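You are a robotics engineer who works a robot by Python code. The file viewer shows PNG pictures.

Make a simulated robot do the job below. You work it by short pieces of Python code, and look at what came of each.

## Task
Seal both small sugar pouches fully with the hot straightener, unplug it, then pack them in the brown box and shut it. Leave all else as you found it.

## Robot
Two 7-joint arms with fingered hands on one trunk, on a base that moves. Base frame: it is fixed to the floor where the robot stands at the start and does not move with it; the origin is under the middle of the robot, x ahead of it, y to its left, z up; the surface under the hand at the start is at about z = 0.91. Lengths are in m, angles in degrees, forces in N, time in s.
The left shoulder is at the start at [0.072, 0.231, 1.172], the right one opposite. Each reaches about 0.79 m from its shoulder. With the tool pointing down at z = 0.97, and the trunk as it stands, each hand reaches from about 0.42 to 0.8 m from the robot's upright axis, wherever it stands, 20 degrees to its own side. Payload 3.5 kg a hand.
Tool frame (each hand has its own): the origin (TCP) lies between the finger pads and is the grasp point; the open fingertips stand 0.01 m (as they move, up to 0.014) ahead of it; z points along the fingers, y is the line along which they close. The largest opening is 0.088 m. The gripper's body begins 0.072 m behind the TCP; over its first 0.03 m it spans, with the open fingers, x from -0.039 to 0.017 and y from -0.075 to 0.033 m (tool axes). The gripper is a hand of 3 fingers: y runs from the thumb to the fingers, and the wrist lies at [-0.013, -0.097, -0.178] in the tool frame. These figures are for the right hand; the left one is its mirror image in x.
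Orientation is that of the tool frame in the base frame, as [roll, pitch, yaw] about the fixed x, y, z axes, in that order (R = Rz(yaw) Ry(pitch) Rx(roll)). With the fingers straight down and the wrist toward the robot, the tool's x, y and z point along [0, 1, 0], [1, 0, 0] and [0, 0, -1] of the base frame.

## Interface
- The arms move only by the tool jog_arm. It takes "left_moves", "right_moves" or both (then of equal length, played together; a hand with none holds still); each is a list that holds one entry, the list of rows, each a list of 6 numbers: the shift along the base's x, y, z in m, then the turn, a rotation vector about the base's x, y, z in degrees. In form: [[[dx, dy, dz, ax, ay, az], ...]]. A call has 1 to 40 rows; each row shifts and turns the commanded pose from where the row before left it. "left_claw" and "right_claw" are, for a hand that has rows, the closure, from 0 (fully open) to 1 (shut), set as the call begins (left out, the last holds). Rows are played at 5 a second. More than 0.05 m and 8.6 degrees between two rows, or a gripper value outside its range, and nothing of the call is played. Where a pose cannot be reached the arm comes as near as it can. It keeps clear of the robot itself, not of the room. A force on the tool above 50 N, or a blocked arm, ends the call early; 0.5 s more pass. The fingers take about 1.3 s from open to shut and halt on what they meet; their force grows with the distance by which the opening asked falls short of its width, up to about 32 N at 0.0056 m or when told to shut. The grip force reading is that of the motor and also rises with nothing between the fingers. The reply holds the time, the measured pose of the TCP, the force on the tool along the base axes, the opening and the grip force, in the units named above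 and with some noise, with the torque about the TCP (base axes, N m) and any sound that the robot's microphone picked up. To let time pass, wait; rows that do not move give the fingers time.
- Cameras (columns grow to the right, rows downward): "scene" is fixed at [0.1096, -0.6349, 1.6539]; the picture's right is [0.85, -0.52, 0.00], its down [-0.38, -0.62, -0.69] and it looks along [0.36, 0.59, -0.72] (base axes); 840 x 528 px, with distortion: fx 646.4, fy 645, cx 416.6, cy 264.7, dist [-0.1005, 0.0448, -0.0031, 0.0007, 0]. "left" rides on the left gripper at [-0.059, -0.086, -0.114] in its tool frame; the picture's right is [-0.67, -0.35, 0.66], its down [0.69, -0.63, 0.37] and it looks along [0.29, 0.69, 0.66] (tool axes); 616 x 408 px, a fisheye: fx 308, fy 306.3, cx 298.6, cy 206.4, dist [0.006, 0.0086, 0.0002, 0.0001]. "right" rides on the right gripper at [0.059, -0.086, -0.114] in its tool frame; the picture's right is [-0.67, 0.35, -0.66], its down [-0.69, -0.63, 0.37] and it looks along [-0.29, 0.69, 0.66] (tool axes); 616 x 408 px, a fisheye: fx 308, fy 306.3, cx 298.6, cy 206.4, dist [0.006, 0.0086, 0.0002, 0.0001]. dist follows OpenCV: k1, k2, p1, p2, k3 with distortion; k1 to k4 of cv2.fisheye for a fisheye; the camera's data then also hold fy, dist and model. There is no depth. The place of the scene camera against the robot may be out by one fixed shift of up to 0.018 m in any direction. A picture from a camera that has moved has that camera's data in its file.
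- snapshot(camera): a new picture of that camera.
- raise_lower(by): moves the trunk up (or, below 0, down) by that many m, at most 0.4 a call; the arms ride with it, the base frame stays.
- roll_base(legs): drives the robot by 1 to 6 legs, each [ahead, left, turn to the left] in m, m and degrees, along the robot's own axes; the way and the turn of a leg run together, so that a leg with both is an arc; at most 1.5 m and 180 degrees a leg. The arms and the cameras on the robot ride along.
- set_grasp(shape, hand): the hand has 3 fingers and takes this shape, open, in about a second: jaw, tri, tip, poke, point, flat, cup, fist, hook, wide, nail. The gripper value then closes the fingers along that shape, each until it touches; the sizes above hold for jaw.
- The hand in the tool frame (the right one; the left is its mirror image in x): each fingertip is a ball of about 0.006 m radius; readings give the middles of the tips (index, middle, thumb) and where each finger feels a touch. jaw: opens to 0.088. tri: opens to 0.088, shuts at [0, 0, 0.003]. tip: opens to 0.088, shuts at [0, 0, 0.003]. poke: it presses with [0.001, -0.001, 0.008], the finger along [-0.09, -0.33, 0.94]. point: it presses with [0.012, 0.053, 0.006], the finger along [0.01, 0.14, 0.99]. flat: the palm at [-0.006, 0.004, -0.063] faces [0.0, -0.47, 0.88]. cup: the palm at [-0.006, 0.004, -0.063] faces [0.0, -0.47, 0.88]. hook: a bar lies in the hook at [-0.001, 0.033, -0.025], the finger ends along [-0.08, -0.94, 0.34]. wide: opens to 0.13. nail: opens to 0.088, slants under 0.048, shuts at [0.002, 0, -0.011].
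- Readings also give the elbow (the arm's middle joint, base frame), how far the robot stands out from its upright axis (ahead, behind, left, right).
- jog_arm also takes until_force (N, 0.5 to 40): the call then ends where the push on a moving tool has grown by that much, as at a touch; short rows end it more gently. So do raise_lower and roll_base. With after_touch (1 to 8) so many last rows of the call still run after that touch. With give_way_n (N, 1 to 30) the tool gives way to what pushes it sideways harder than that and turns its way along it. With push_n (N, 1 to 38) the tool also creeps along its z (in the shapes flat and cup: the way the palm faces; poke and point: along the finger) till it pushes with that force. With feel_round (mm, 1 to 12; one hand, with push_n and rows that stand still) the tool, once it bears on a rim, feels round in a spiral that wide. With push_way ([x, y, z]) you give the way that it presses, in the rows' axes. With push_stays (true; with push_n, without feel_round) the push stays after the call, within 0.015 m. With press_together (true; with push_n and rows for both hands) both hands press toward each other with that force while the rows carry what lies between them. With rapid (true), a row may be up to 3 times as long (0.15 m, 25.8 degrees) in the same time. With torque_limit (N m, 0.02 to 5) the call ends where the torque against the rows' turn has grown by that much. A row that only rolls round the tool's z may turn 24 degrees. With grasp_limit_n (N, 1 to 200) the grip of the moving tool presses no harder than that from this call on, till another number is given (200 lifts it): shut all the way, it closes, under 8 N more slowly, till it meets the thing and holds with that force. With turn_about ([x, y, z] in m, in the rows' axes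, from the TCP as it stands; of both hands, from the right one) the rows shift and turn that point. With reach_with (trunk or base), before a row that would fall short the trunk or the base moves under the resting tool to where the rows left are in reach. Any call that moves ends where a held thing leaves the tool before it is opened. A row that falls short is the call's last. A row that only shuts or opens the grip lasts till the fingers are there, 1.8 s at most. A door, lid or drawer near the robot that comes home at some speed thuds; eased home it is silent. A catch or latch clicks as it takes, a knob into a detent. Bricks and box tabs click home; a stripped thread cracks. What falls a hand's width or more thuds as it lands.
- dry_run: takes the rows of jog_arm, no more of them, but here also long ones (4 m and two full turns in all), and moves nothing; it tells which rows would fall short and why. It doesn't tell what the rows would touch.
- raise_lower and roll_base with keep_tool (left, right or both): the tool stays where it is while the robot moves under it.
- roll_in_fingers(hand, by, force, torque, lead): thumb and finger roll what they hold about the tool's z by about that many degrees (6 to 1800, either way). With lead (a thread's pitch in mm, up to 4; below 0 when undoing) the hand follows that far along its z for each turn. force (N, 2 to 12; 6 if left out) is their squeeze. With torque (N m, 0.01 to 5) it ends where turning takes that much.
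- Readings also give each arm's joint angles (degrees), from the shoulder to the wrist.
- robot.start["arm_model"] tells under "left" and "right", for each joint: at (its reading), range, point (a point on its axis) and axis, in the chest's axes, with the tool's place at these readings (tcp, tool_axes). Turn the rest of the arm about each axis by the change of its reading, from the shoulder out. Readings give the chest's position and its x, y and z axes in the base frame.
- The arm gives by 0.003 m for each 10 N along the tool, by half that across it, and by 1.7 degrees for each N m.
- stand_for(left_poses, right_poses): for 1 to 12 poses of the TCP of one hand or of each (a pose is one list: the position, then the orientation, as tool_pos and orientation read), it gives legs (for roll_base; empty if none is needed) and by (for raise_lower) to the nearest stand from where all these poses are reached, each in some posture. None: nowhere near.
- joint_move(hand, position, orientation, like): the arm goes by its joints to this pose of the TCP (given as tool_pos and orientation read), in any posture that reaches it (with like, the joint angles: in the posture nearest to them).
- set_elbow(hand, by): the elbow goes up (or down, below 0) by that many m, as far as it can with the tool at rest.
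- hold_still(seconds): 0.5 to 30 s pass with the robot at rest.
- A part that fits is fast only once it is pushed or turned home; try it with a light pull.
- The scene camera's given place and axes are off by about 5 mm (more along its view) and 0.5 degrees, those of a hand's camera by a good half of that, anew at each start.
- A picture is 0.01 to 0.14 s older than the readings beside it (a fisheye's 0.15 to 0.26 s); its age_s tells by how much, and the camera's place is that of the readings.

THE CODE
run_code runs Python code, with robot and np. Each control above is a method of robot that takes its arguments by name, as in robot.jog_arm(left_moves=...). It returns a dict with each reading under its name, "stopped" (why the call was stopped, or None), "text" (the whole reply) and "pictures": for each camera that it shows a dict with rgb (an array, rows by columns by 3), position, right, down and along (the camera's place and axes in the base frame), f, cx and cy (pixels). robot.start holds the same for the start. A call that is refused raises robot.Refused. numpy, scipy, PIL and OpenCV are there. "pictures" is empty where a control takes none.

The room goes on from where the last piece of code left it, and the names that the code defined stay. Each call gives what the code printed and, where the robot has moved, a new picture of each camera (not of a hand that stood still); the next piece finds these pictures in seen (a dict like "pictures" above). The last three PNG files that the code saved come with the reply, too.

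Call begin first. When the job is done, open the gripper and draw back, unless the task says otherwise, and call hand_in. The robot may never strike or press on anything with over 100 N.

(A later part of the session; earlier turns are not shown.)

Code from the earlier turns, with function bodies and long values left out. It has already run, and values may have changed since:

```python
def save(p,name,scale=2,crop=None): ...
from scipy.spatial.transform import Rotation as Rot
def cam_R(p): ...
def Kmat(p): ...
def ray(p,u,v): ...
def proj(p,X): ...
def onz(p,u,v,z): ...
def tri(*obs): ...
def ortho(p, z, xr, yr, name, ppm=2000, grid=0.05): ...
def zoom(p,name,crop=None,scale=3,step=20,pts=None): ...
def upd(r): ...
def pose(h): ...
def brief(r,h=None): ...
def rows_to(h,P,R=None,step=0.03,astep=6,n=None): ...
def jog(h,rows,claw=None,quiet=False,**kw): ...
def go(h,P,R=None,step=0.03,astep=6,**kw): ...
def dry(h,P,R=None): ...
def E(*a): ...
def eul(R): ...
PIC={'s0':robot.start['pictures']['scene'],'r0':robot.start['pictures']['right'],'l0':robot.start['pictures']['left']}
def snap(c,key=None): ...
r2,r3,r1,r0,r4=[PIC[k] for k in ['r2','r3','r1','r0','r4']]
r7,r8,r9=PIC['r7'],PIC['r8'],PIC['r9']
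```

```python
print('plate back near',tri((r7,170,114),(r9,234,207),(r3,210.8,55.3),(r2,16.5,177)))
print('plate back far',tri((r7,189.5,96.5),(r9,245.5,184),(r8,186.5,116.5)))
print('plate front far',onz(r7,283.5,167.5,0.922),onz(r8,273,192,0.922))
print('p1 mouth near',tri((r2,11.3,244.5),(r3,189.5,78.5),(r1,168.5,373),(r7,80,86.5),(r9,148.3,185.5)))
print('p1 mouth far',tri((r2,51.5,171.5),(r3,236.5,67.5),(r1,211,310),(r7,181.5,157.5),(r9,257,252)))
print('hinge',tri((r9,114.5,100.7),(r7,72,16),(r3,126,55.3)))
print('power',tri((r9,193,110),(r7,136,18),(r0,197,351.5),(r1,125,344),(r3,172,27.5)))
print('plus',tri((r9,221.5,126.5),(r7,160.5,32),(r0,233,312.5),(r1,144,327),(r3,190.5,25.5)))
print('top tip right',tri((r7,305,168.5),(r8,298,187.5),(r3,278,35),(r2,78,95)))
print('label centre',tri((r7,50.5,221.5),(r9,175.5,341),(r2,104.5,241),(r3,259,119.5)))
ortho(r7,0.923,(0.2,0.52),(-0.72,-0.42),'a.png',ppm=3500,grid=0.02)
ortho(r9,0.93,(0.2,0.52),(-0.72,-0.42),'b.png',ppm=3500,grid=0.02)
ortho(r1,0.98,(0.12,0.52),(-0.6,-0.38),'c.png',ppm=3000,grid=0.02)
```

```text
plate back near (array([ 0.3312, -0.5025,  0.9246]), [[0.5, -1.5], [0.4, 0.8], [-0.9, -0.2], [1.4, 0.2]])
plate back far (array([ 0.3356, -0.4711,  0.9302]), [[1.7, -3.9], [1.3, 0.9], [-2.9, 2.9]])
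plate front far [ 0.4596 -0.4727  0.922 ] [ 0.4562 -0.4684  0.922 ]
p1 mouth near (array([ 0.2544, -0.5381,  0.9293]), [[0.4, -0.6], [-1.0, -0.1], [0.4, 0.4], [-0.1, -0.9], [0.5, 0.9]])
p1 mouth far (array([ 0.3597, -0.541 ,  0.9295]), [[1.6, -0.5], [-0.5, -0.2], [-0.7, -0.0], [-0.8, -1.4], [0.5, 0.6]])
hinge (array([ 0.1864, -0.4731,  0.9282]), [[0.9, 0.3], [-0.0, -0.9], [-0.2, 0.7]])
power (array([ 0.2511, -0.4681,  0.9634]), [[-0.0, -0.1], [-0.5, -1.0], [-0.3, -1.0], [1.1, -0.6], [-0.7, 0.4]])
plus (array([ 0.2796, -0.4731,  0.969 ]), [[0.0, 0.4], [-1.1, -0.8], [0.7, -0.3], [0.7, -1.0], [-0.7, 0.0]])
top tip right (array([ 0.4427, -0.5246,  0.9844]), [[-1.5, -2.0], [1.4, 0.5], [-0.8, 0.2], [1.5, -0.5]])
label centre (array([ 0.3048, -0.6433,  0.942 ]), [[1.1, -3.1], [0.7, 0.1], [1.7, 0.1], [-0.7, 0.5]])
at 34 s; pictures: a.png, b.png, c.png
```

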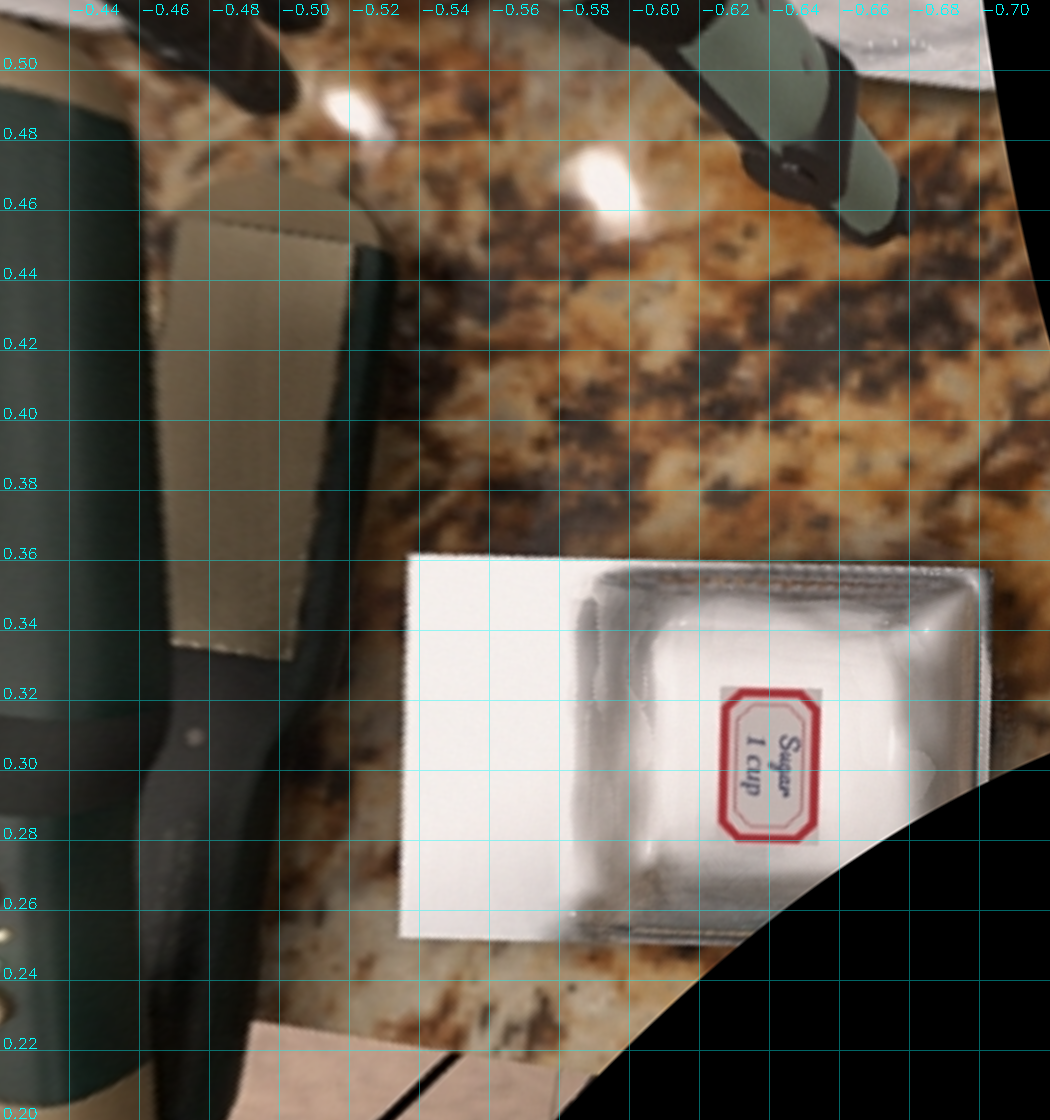

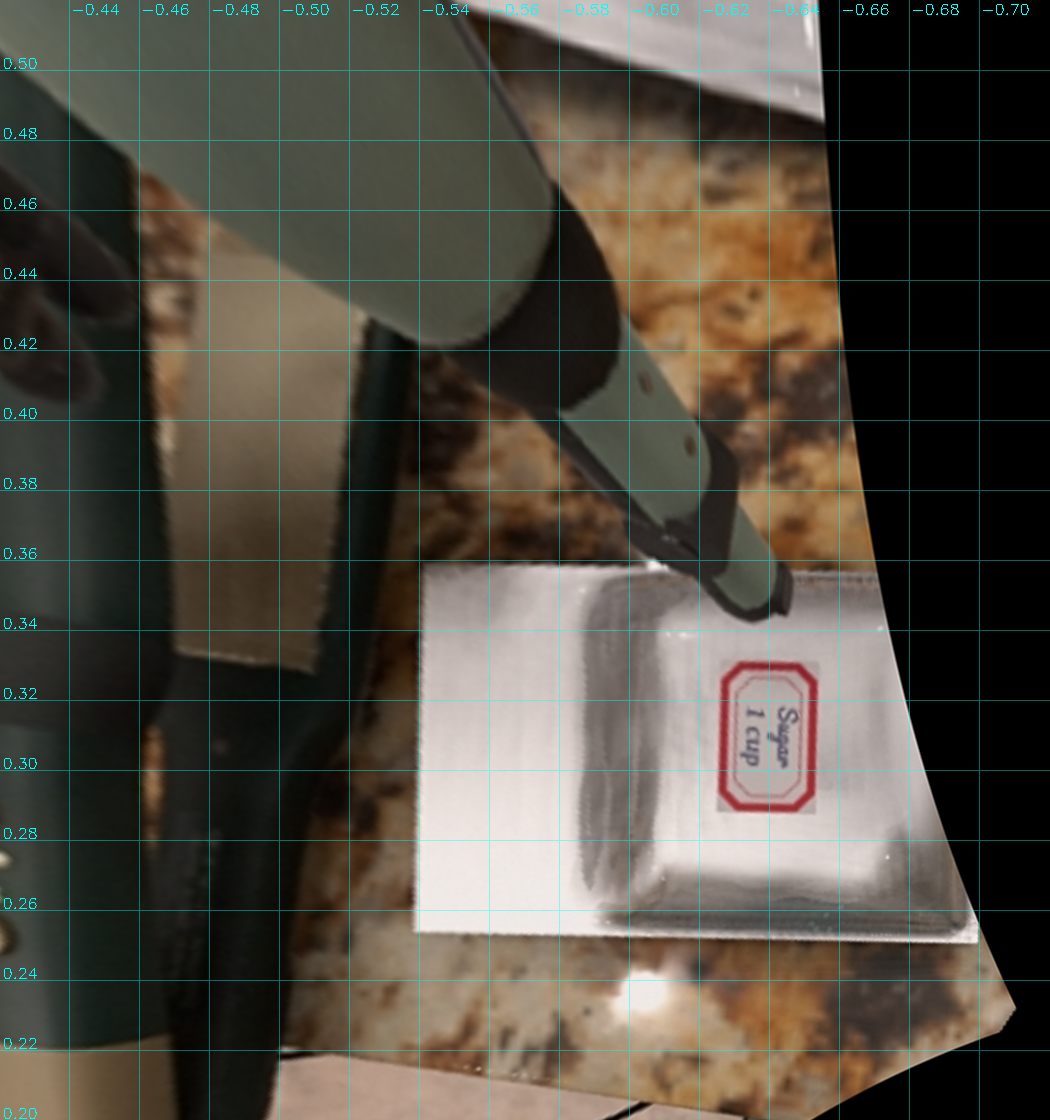

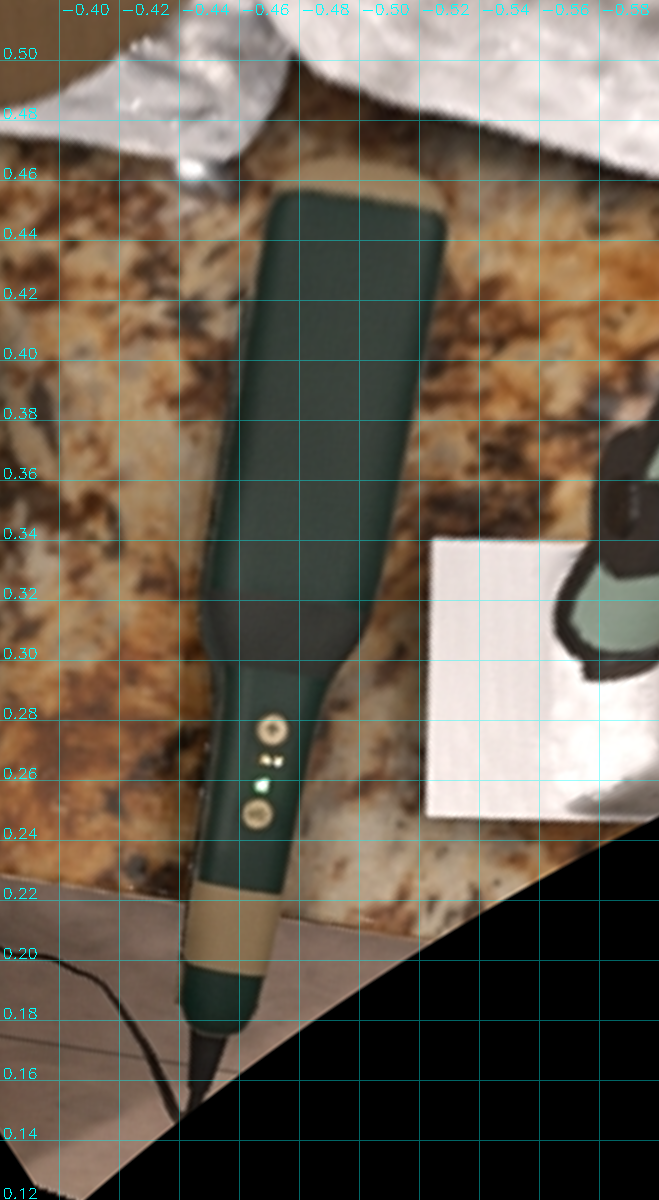

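```python
r=go('right',[0.31,-0.70,1.05],E(180,0,150),quiet=True)
r=go('right',[0.30,-0.80,1.02],E(180,0,88.4),astep=8,claw=1)
print(r['right_fingertips'])
r=go('right',[0.30,-0.80,0.94],quiet=True)
r=jog('right',[[0,0,-0.002,0,0,0]]*16,until_force=2)
print(r['right_fingertips'])
r=go('right',[0.30,-0.80,1.0],quiet=True)
r=brief(robot.set_grasp(shape='wide',hand='right'),'right');print(r['right_fingertips'])
for c in [0.1,0.2,0.3,0.0]:
    r=jog('right',[[0]*6]*3,claw=c,quiet=True);print(c,r['right_finger_gap'],r['right_fingertips'])
```

```text
t 38.0 stopped: None
  right [0.2976, -0.7998, 1.02] [-179.8, -0.4, 88.5] F [0.2, -0.2, -0.5] T [0.0, 0.03, -0.01] gap 0.0118 grip 0.1 q [59.4, 60.6, -29.2, 106.7, 89.6, -102.8, 71.9] elb [-0.017, -0.964, 1.0932]
   | right joints allow a turn about the tool's z of: [70.0, -110.0]
[[0.0053, 0.009, 0.0036], [-0.0096, 0.01, 0.003], [-0.0007, -0.0157, 0.003]]
t 42.4 stopped: stopped in row 13 (right hand): the force on the tool changed by as much as was asked; the commanded pose now lies on the row's line, as far along as the tool got
  right [0.3015, -0.7995, 0.9189] [-179.8, -0.4, 88.5] F [0.4, 0.6, -0.3] T [0.01, 0.0, -0.04] gap 0.0001 grip 31.6 q [48.1, 55.6, -31.6, 105.1, 73.3, -90.2, 65.8] elb [-0.0355, -0.958, 1.038]
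   | right joints allow a turn about the tool's z of: [70.0, -140.0]
   | stopped in row 13 (right hand): the force on the tool changed by as much as was asked; the commanded pose now lies on the row's line, as far along as the tool got
[[0.0053, -0.0036, 0.0009], [-0.0097, 0.0001, 0.0024], [-0.0019, 0.0024, -0.0017]]
t 44.3 stopped: None
  right [0.2998, -0.7983, 0.998] [-179.9, -0.4, 88.4] F [0.1, -0.6, 0.0] T [0.0, 0.02, 0.04] gap 0.1224 grip 0.1 q [57.3, 60.1, -30.4, 106.8, 86.2, -99.5, 70.7] elb [-0.0213, -0.9649, 1.077]
[[0.0048, 0.0656, -0.0085], [-0.0096, 0.0684, -0.0086], [-0.0011, -0.0644, -0.0065]]
0.1 0.1193 [[0.0055, 0.064, -0.0063], [-0.0087, 0.0648, -0.0057], [0.0, -0.0649, -0.0072]]
0.2 0.1042 [[0.0043, 0.0577, -0.0031], [-0.0084, 0.058, -0.0002], [-0.0002, -0.0595, -0.0024]]
0.3 0.0913 [[0.0059, 0.0515, 0.0009], [-0.0089, 0.0508, 0.002], [0.0003, -0.0532, -0.0001]]
0.0 0.1296 [[0.0045, 0.0718, -0.0132], [-0.0083, 0.0705, -0.0118], [0.0003, -0.0711, -0.0129]]
at 50 s; pictures: scene, right
```

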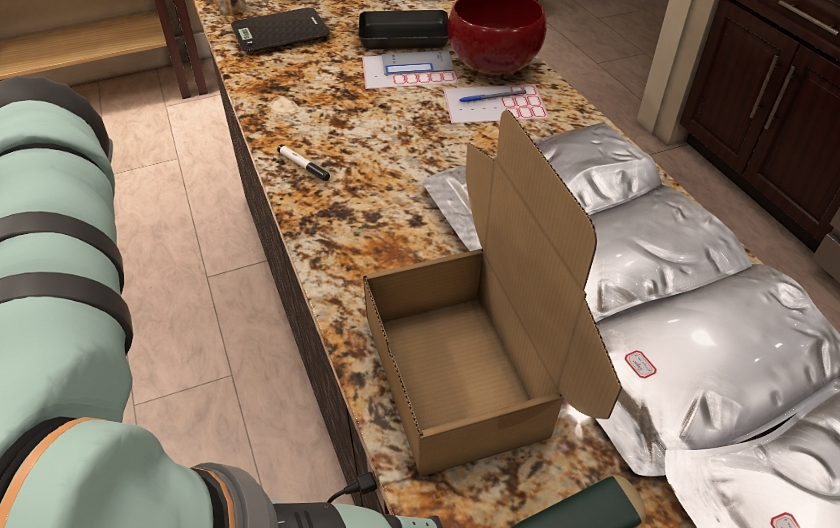

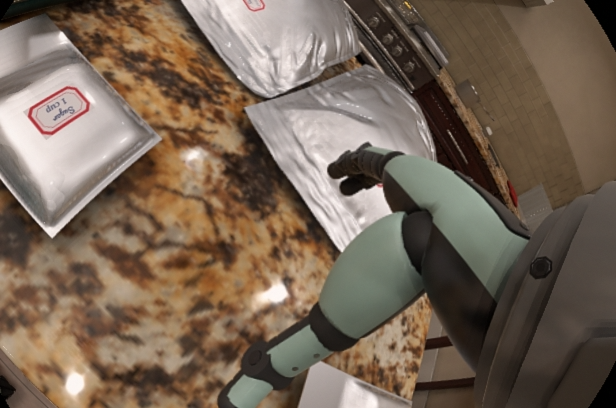

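```python
PIC['s1']=seen['scene']
zoom(PIC['s1'],'a.png',(340,90,650,490),3)
zoom(PIC['r1'],'b.png',(0,0,310,260),4)
zoom(PIC['l1'],'c.png',(330,0,616,290),4)
```

```text
at 50 s; pictures: a.png, b.png, c.png
```

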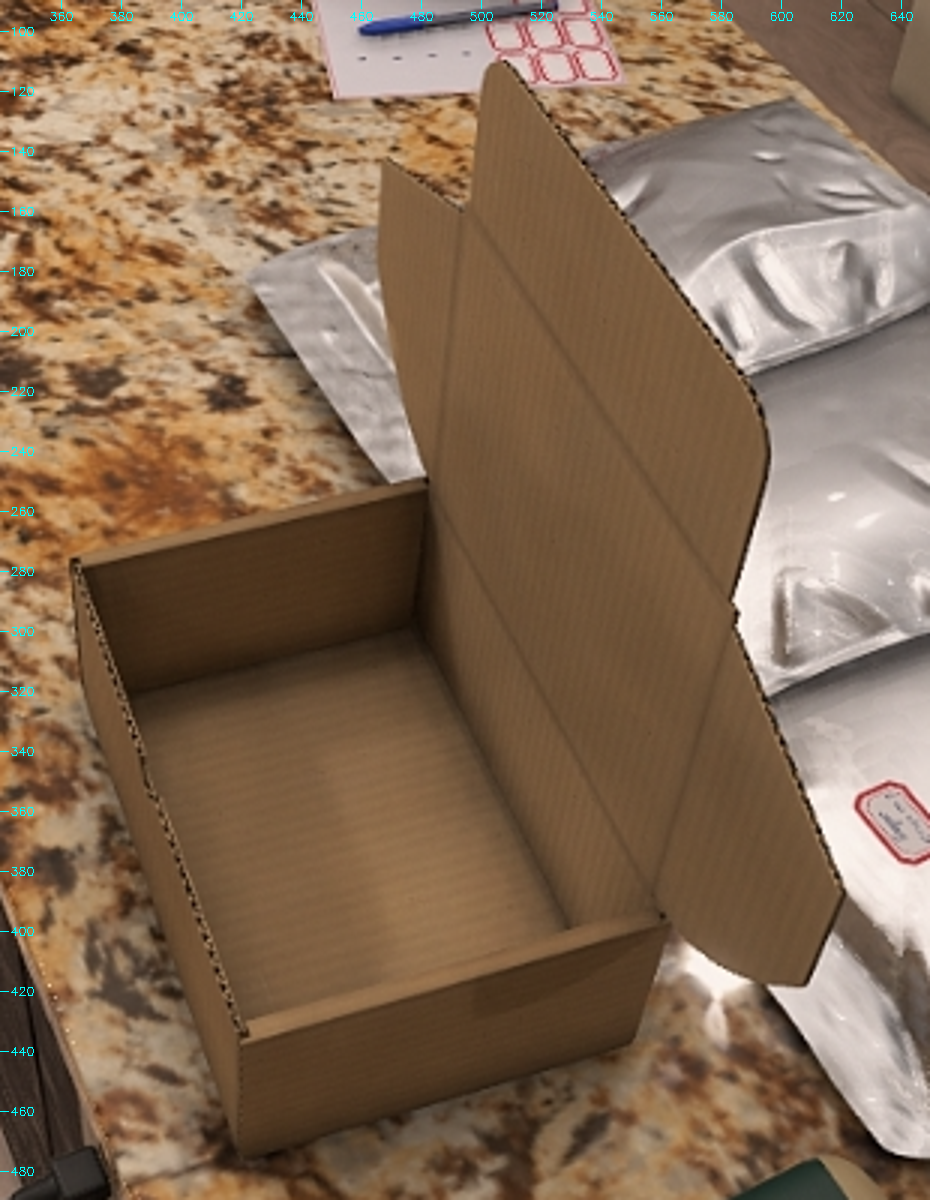

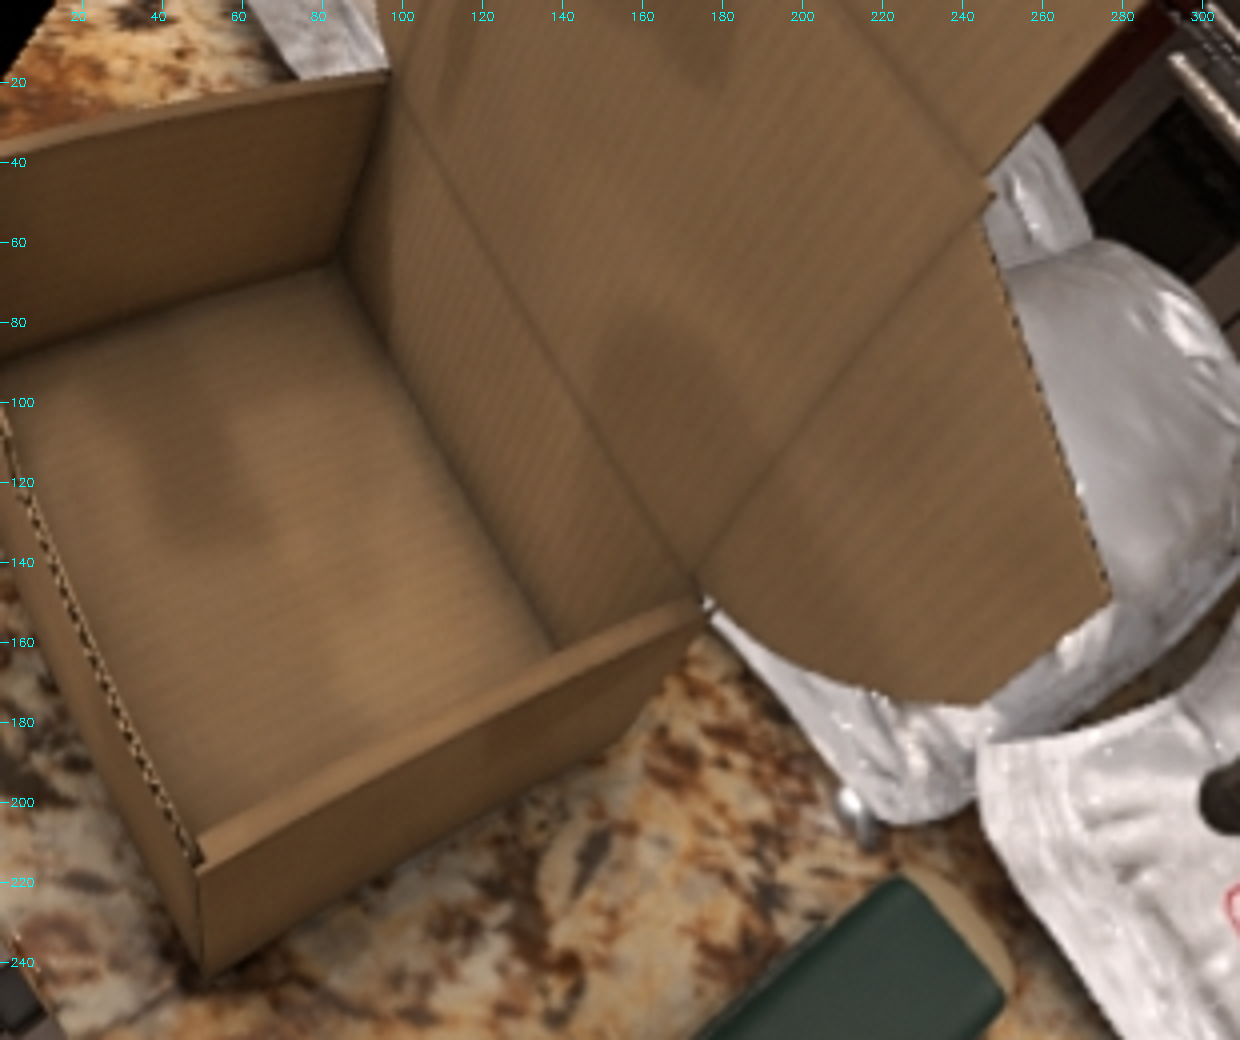

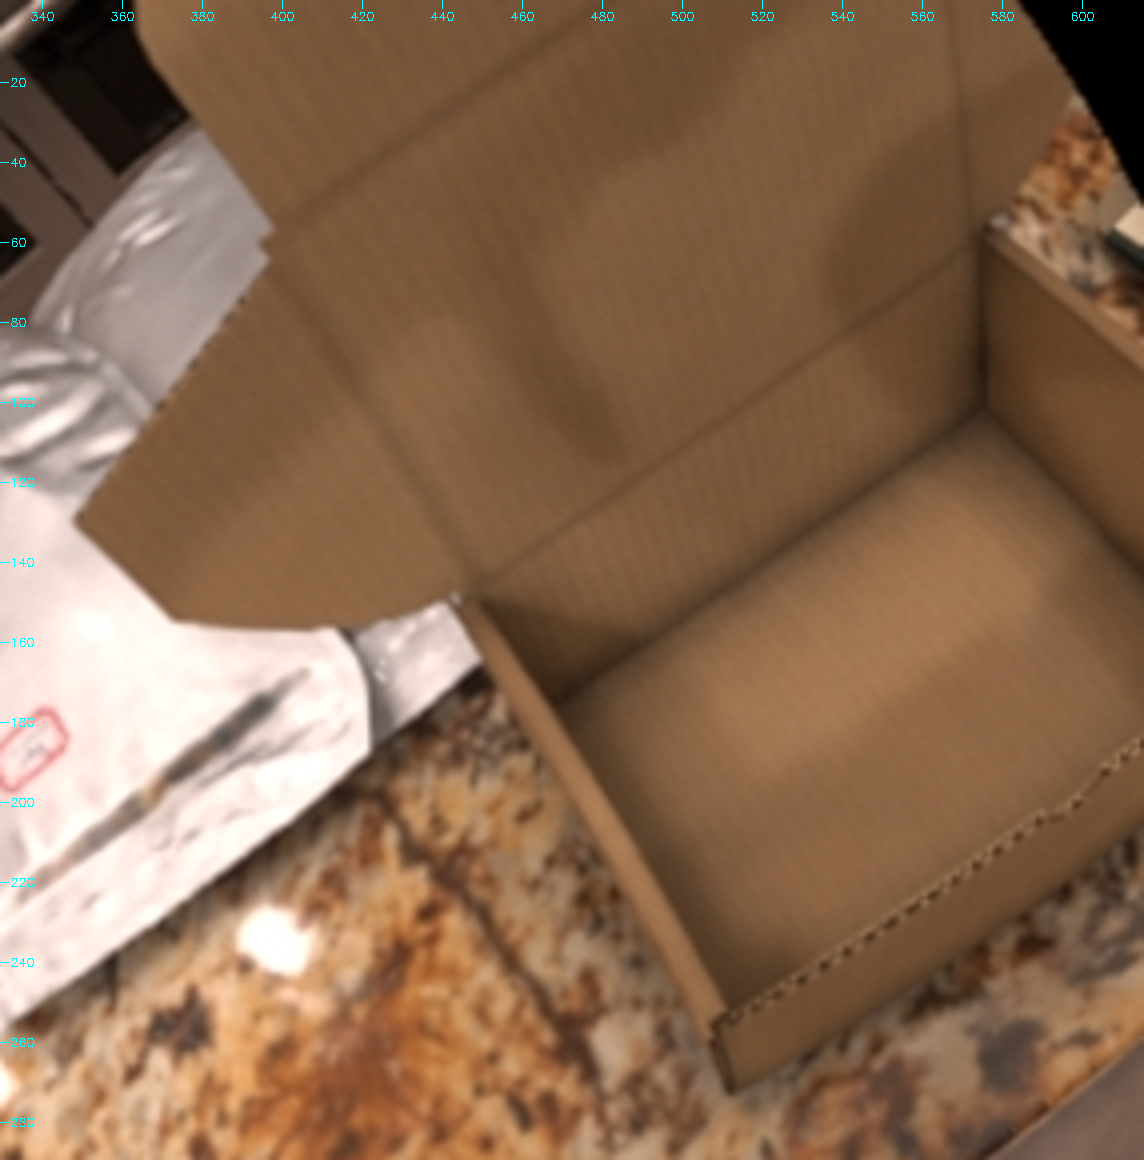

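```python
s1,l1,l0=PIC['s1'],PIC['l1'],PIC['l0']
B={}
def T(n,*o):
    X,e=tri(*o);B[n]=X;print(n,X,e)
T('front right top',(s1,420,436),(r1,49.3,217),(r9,276.5,54.5),(r0,57,59))
T('front right bottom',(s1,420,475),(r1,51.5,244),(r9,229,105.5),(r0,48,165))
T('back right top',(s1,562,398),(r1,177,155),(r9,371,151),(r0,278,35))
T('back right bottom',(s1,549.5,437),(r0,219,102))
T('front left top',(s1,364,276.5),(l1,507,257),(r9,309,42))
T('back left top',(s1,481,249),(r1,96,16.5),(l1,442,150))
T('lid right top',(s1,585,292),(r1,247.5,48),(r9,471,69))
T('rflap outer top',(s1,621,386),(r1,277,149),(r9,472,108))
T('rflap outer bottom',(s1,608,417),(r1,244,175.5))
T('lflap outer top',(s1,467.5,142),(l1,347.5,129))
T('lflap outer bottom',(s1,465.5,179),(l1,372.5,154.5))
T('lid left top',(s1,494,158),(l1,394,60))
T('inner back left floor',(s1,477,300),(l1,468,176),(r1,84,64))
```

```text
front right top [ 0.2909 -0.3289  1.0095] [[-7.2, -2.5], [3.9, 0.4], [-0.2, 0.2], [8.5, 2.6]]
front right bottom [ 0.2897 -0.3299  0.9147] [[-7.3, -2.3], [3.4, 0.5], [0.2, 0.7], [5.3, 0.8]]
back right top [ 0.4581 -0.372   1.0081] [[-7.5, -2.9], [2.9, -0.4], [0.7, 2.2], [2.6, 3.6]]
back right bottom [ 0.4727 -0.3697  0.8974] [[-1.0, -2.7], [1.1, 3.2]]
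front left top [ 0.3525 -0.0825  1.0059] [[-5.9, -0.7], [0.1, -4.5], [0.4, 1.8]]
back left top [ 0.5219 -0.1205  1.0071] [[-5.0, -2.4], [3.2, 3.3], [-0.9, -0.9]]
lid right top [ 0.4633 -0.3588  1.1779] [[-7.9, -1.8], [2.0, 2.8], [3.4, 3.1]]
rflap outer top [ 0.4441 -0.4459  1.1385] [[-6.6, -2.0], [2.8, 1.6], [2.1, 3.5]]
rflap outer bottom [ 0.459  -0.4452  1.0633] [[0.1, -0.2], [-0.1, 0.1]]
lflap outer top [ 0.5505 -0.0454  1.1313] [[0.1, -0.2], [0.2, 0.1]]
lflap outer bottom [ 0.5527 -0.0443  1.0657] [[0.4, -0.7], [0.6, 0.5]]
lid left top [ 0.5261 -0.1349  1.1717] [[0.3, -0.6], [0.6, 0.4]]
inner back left floor [ 0.5125 -0.1339  0.9164] [[-5.0, -3.2], [-1.1, -1.2], [2.9, 3.8]]
at 50 s; pictures: none, as the robot has not moved
```

```python
r=go('right',[0.3048,-0.644,1.0],E(180,0,88.4))
r=go('right',[0.3048,-0.644,0.965],E(180,0,88.4),step=0.012)
PIC['r10']=p=snap('right')
ortho(p,0.928,(0.22,0.40),(-0.72,-0.50),'a.png',ppm=5000,grid=0.01)
```

```text
t 51.5 stopped: None
  right [0.3054, -0.6454, 1.0013] [-180.0, 0.3, 88.4] F [-0.9, -0.3, -0.5] T [0.04, 0.02, 0.01] gap 0.1296 grip 0.0 q [71.9, 42.5, -45.2, 107.4, 83.9, -113.9, 96.3] elb [0.0604, -0.884, 1.084]
   | right joints allow a turn about the tool's z of: [90.0, -130.0]
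t 52.7 stopped: None
  right [0.3054, -0.6442, 0.9646] [-180.0, 0.3, 88.4] F [-0.6, 0.3, -0.6] T [0.0, 0.0, 0.01] gap 0.1296 grip 0.0 q [67.8, 41.2, -46.8, 107.2, 77.5, -109.9, 94.4] elb [0.0528, -0.8811, 1.0628]
   | right joints allow a turn about the tool's z of: [50.0, -140.0]
at 53 s; pictures: scene, right, a.png
```

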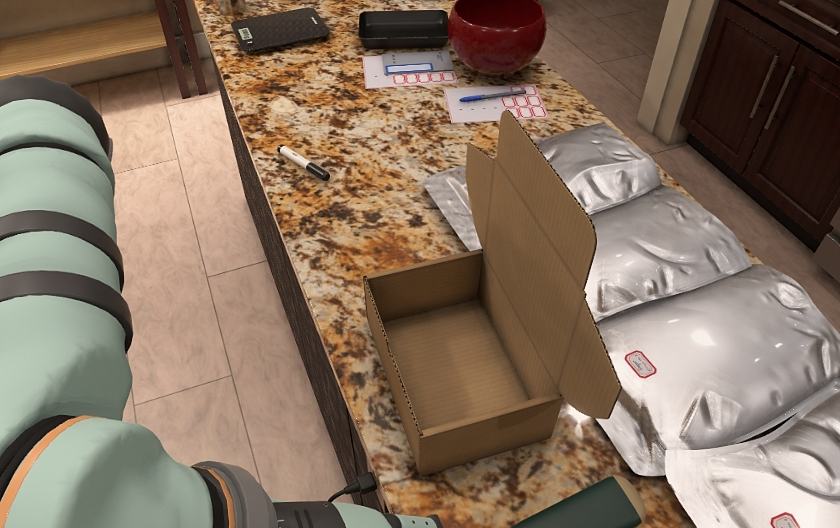

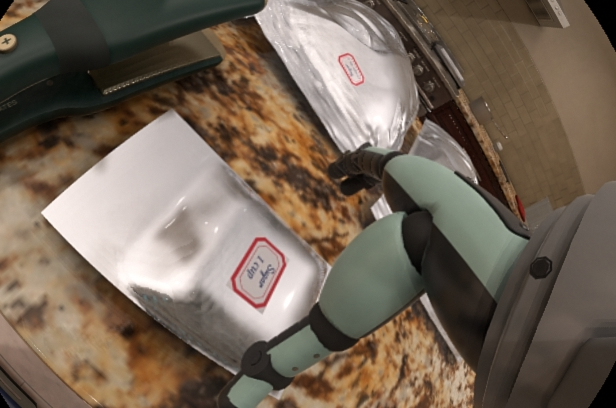

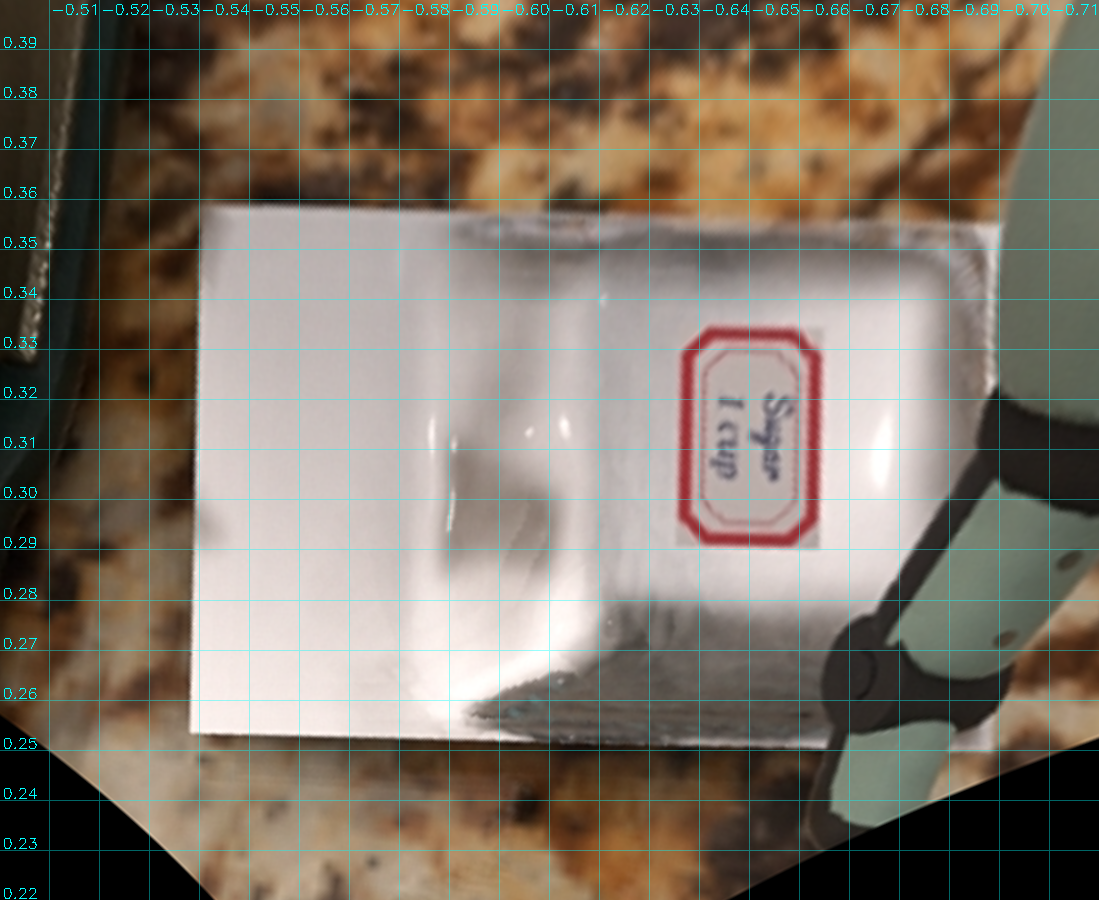

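```python
r=go('right',[0.304,-0.643,0.920],E(180,0,88.4),step=0.005,until_force=3)
r=jog('right',[[0]*6]*6,claw=0.5,grasp_limit_n=6)
print(r['right_fingertips'])
PIC['r11']=p=snap('right')
ortho(p,0.928,(0.22,0.40),(-0.72,-0.50),'a.png',ppm=5000,grid=0.01)
```

```text
t 54.8 stopped: None
  right [0.3036, -0.6434, 0.9202] [179.9, -0.2, 88.4] F [0.7, -0.7, 1.4] T [0.0, 0.01, -0.01] gap 0.1296 grip 0.0 q [62.6, 39.9, -48.7, 106.4, 69.4, -103.9, 91.9] elb [0.0425, -0.8831, 1.036]
   | right joints allow a turn about the tool's z of: [50.0, -160.0]
t 56.6 stopped: None
  right [0.3022, -0.6434, 0.921] [179.9, -0.2, 88.3] F [0.2, 0.4, 3.1] T [0.01, 0.07, 0.0] gap 0.1044 grip 6.6 q [62.8, 40.0, -48.7, 106.4, 69.6, -104.1, 92.0] elb [0.0425, -0.8831, 1.036]
   | left_mean force: [0.14, 0.03, 0.17]
   | right_mean force: [0.19, -0.06, 1.32]
   | right_touch: [[0.006, 0.051, -0.0118], [-0.0091, 0.0509, -0.0098], [0.0003, -0.0541, -0.0109]]
   | right joints allow a turn about the tool's z of: [50.0, -160.0]
[[0.0057, 0.0554, -0.0017], [-0.0089, 0.0518, 0.0015], [0.0011, -0.0609, -0.0043]]
at 57 s; pictures: scene, right, a.png
```

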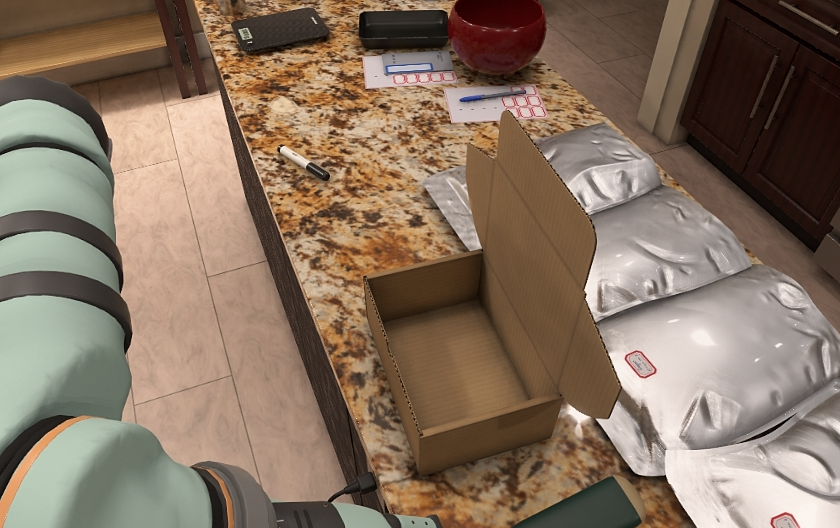

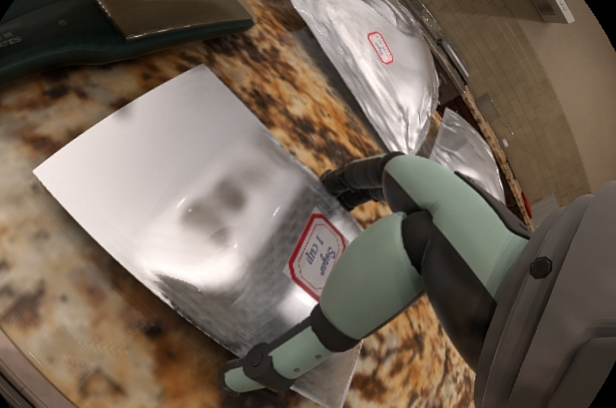

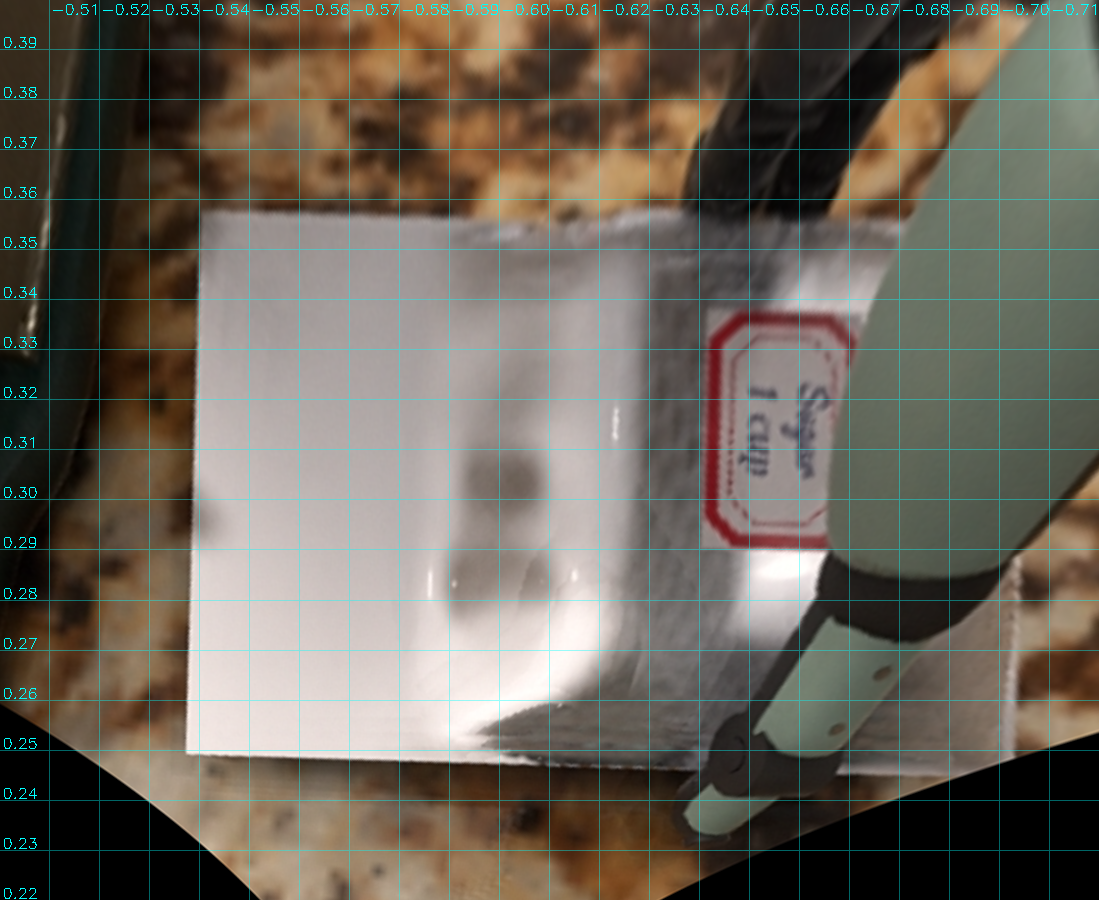

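```python
r=jog('right',[[0,0,0.002,0,0,0]]*4+[[0]*6]*4)
print(r['right_fingertips'])
PIC['r12']=p=snap('right')
ortho(p,0.937,(0.22,0.40),(-0.72,-0.50),'a.png',ppm=5000,grid=0.01)
```

```text
t 58.7 stopped: None
  right [0.3026, -0.6429, 0.9298] [-179.8, -0.2, 88.4] F [2.1, 0.2, 5.9] T [0.02, 0.17, -0.02] gap 0.0998 grip 5.5 q [63.8, 40.3, -48.2, 106.7, 71.6, -105.4, 92.5] elb [0.0446, -0.8802, 1.0416]
   | left_mean force: [0.13, 0.02, -0.19]
   | right_mean force: [1.51, 0.1, 3.8]
   | right_touch: [[0.0059, 0.0452, -0.0091], -, [0.0, -0.0562, 0.0]]
   | right joints allow a turn about the tool's z of: [50.0, -150.0]
[[0.0043, 0.0517, 0.0004], [-0.0093, 0.0481, 0.0033], [0.0012, -0.0573, -0.003]]
at 59 s; pictures: scene, right, a.png
```

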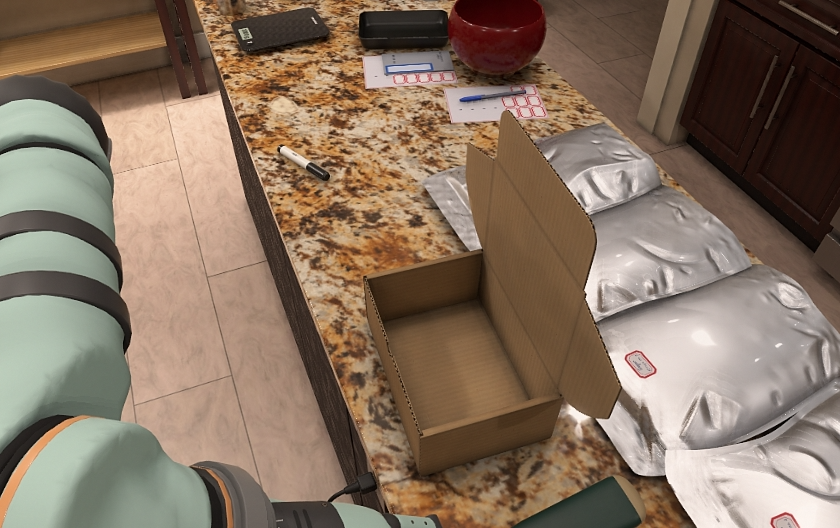

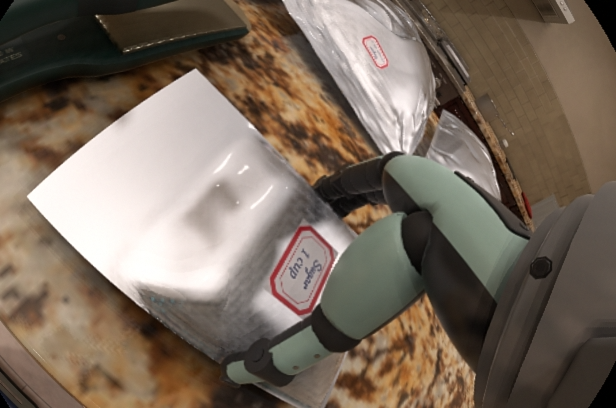

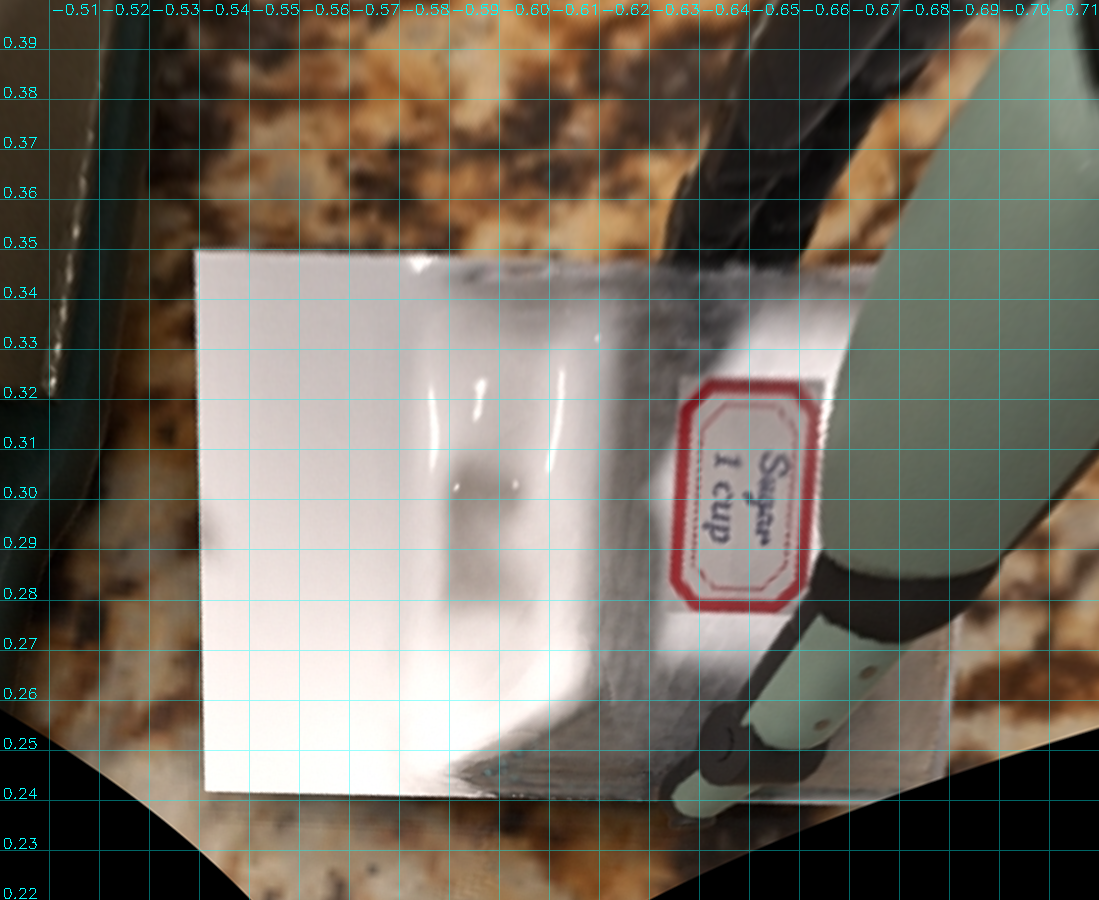

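```python
r=jog('right',[[0]*6]*3,claw=0.15,quiet=True)
r=jog('right',[[0]*6]*3,claw=0.0)
PIC['r13']=p=snap('right')
ortho(p,0.930,(0.22,0.40),(-0.72,-0.50),'a.png',ppm=5000,grid=0.01)
for P,R in [([0.25,-0.42,1.12],E(180,0,30)),([0.27,-0.44,1.08],Rot.from_rotvec([-15,0,0],degrees=True)*E(180,0,20))]:
    dry('left',P,R)
```

```text
t 66.7 stopped: None
  right [0.3031, -0.6431, 0.9298] [-180.0, -0.2, 88.3] F [-0.2, 0.6, -0.4] T [-0.02, 0.0, 0.0] gap 0.1302 grip 0.0 q [63.8, 40.3, -48.2, 106.9, 71.4, -105.4, 92.6] elb [0.0444, -0.8862, 1.0442]
   | left_mean force: [0.14, 0.09, -0.1]
   | right_mean force: [-0.22, 0.13, 0.49]
   | right joints allow a turn about the tool's z of: [50.0, -150.0]
every row is in reach
left fingertips at the last pose, as now bent (base frame): [[0.27, -0.467, 1.118], [0.282, -0.461, 1.117], [0.224, -0.379, 1.119]]
every row is in reach
left fingertips at the last pose, as now bent (base frame): [[0.28, -0.489, 1.09], [0.294, -0.485, 1.088], [0.251, -0.397, 1.067]]
at 67 s; pictures: scene, right, a.png
```

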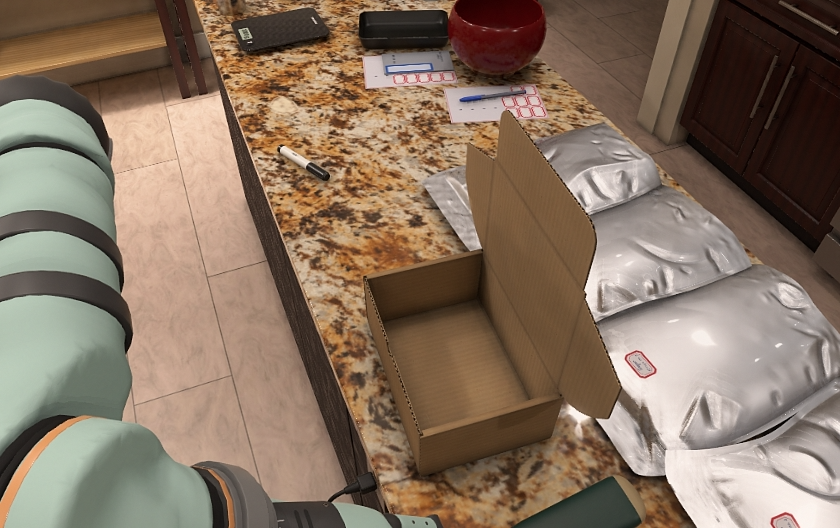

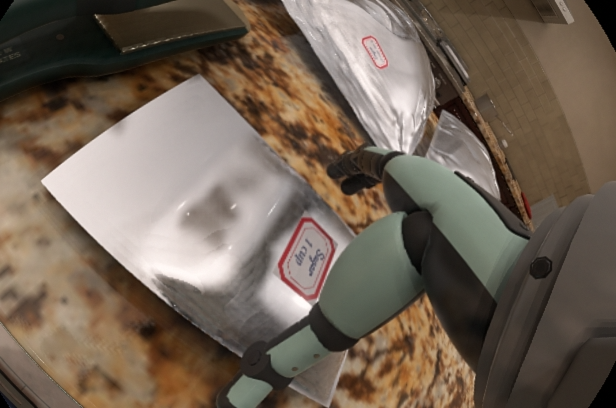

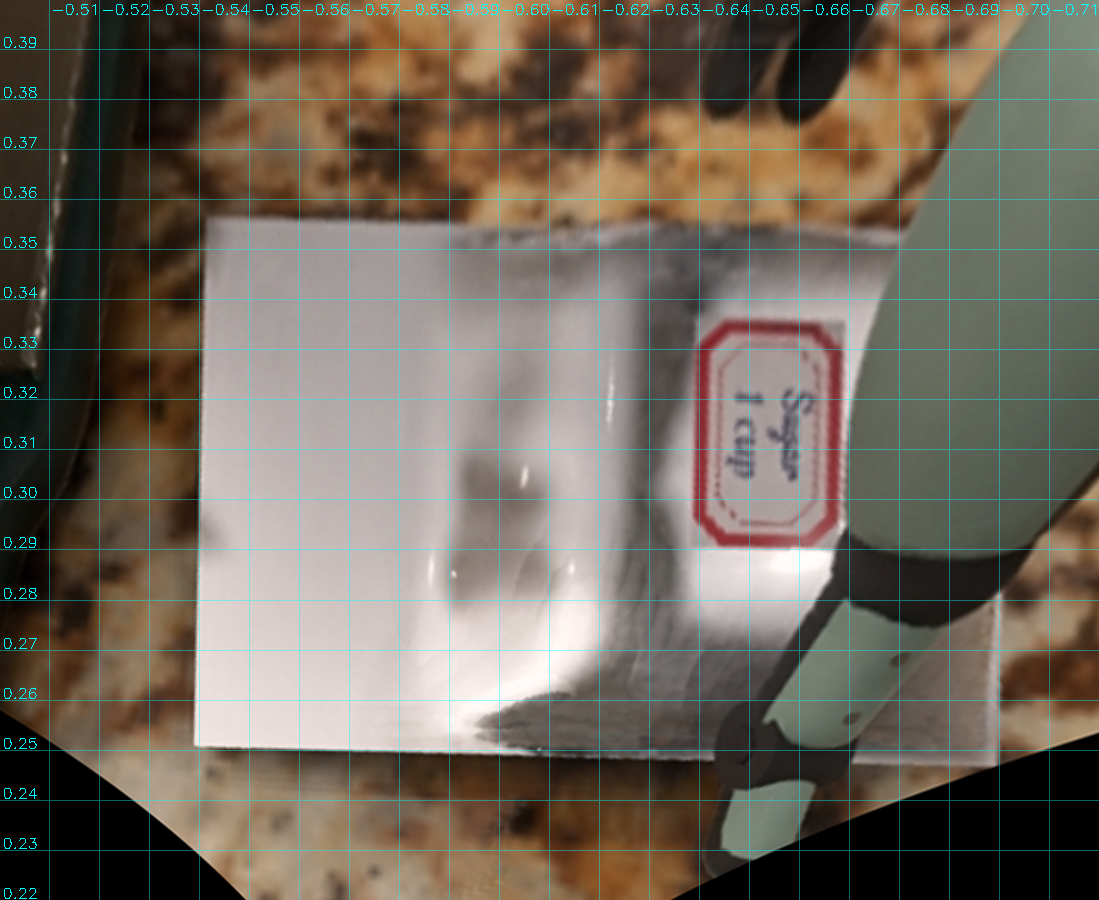

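```python
r=go('left',[0.26,-0.42,1.14],E(180,0,30),astep=8,quiet=True)
r=go('left',[0.30,-0.45,1.07],Rot.from_rotvec([-25,0,0],degrees=True)*E(180,0,10))
r=go('right',[0.303,-0.643,0.919],E(180,0,88.4),step=0.005,until_force=3)
r=jog('right',[[0]*6]*3,claw=0.15)
print(r['right_fingertips'])
PIC['l3']=p=snap('left')
save(p,'a.png',2.5)
```

```text
t 71.1 stopped: None
  left [0.2999, -0.4496, 1.0692] [155.5, 4.3, 9.2] F [0.1, 0.5, 0.4] T [0.0, 0.0, 0.02] gap 0.0877 grip 0.1 q [63.8, 62.2, -37.1, 103.0, 128.5, -61.1, -10.1] elb [0.1181, -0.0719, 1.109]
   | left joints allow a turn about the tool's z of: [60.0, -170.0]
t 72.6 stopped: None
  right [0.3018, -0.6441, 0.9178] [-180.0, -0.2, 88.3] F [0.9, -0.5, 0.5] T [-0.02, 0.01, 0.02] gap 0.1302 grip 0.1 q [62.2, 40.2, -48.8, 106.8, 69.1, -103.7, 91.9] elb [0.0425, -0.8861, 1.0363]
   | right joints allow a turn about the tool's z of: [50.0, -160.0]
t 74.3 stopped: None
  right [0.3017, -0.6447, 0.9181] [179.9, -0.2, 88.3] F [1.1, -0.7, 2.6] T [0.03, -0.12, 0.0] gap 0.1082 grip 2.3 q [62.2, 40.2, -48.7, 106.9, 69.1, -103.7, 91.9] elb [0.0382, -0.8827, 1.0357]
   | left_mean force: [0.24, 0.14, -0.1]
   | right_mean force: [0.53, 0.16, 0.74]
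   | right_touch: [[0.0056, 0.0532, -0.014], -, [0.0004, -0.0525, -0.0138]]
   | right joints allow a turn about the tool's z of: [50.0, -160.0]
[[0.0054, 0.0597, -0.004], [-0.0099, 0.0567, -0.0006], [0.0006, -0.0606, -0.0055]]
at 74 s; pictures: scene, right, left, a.png
```

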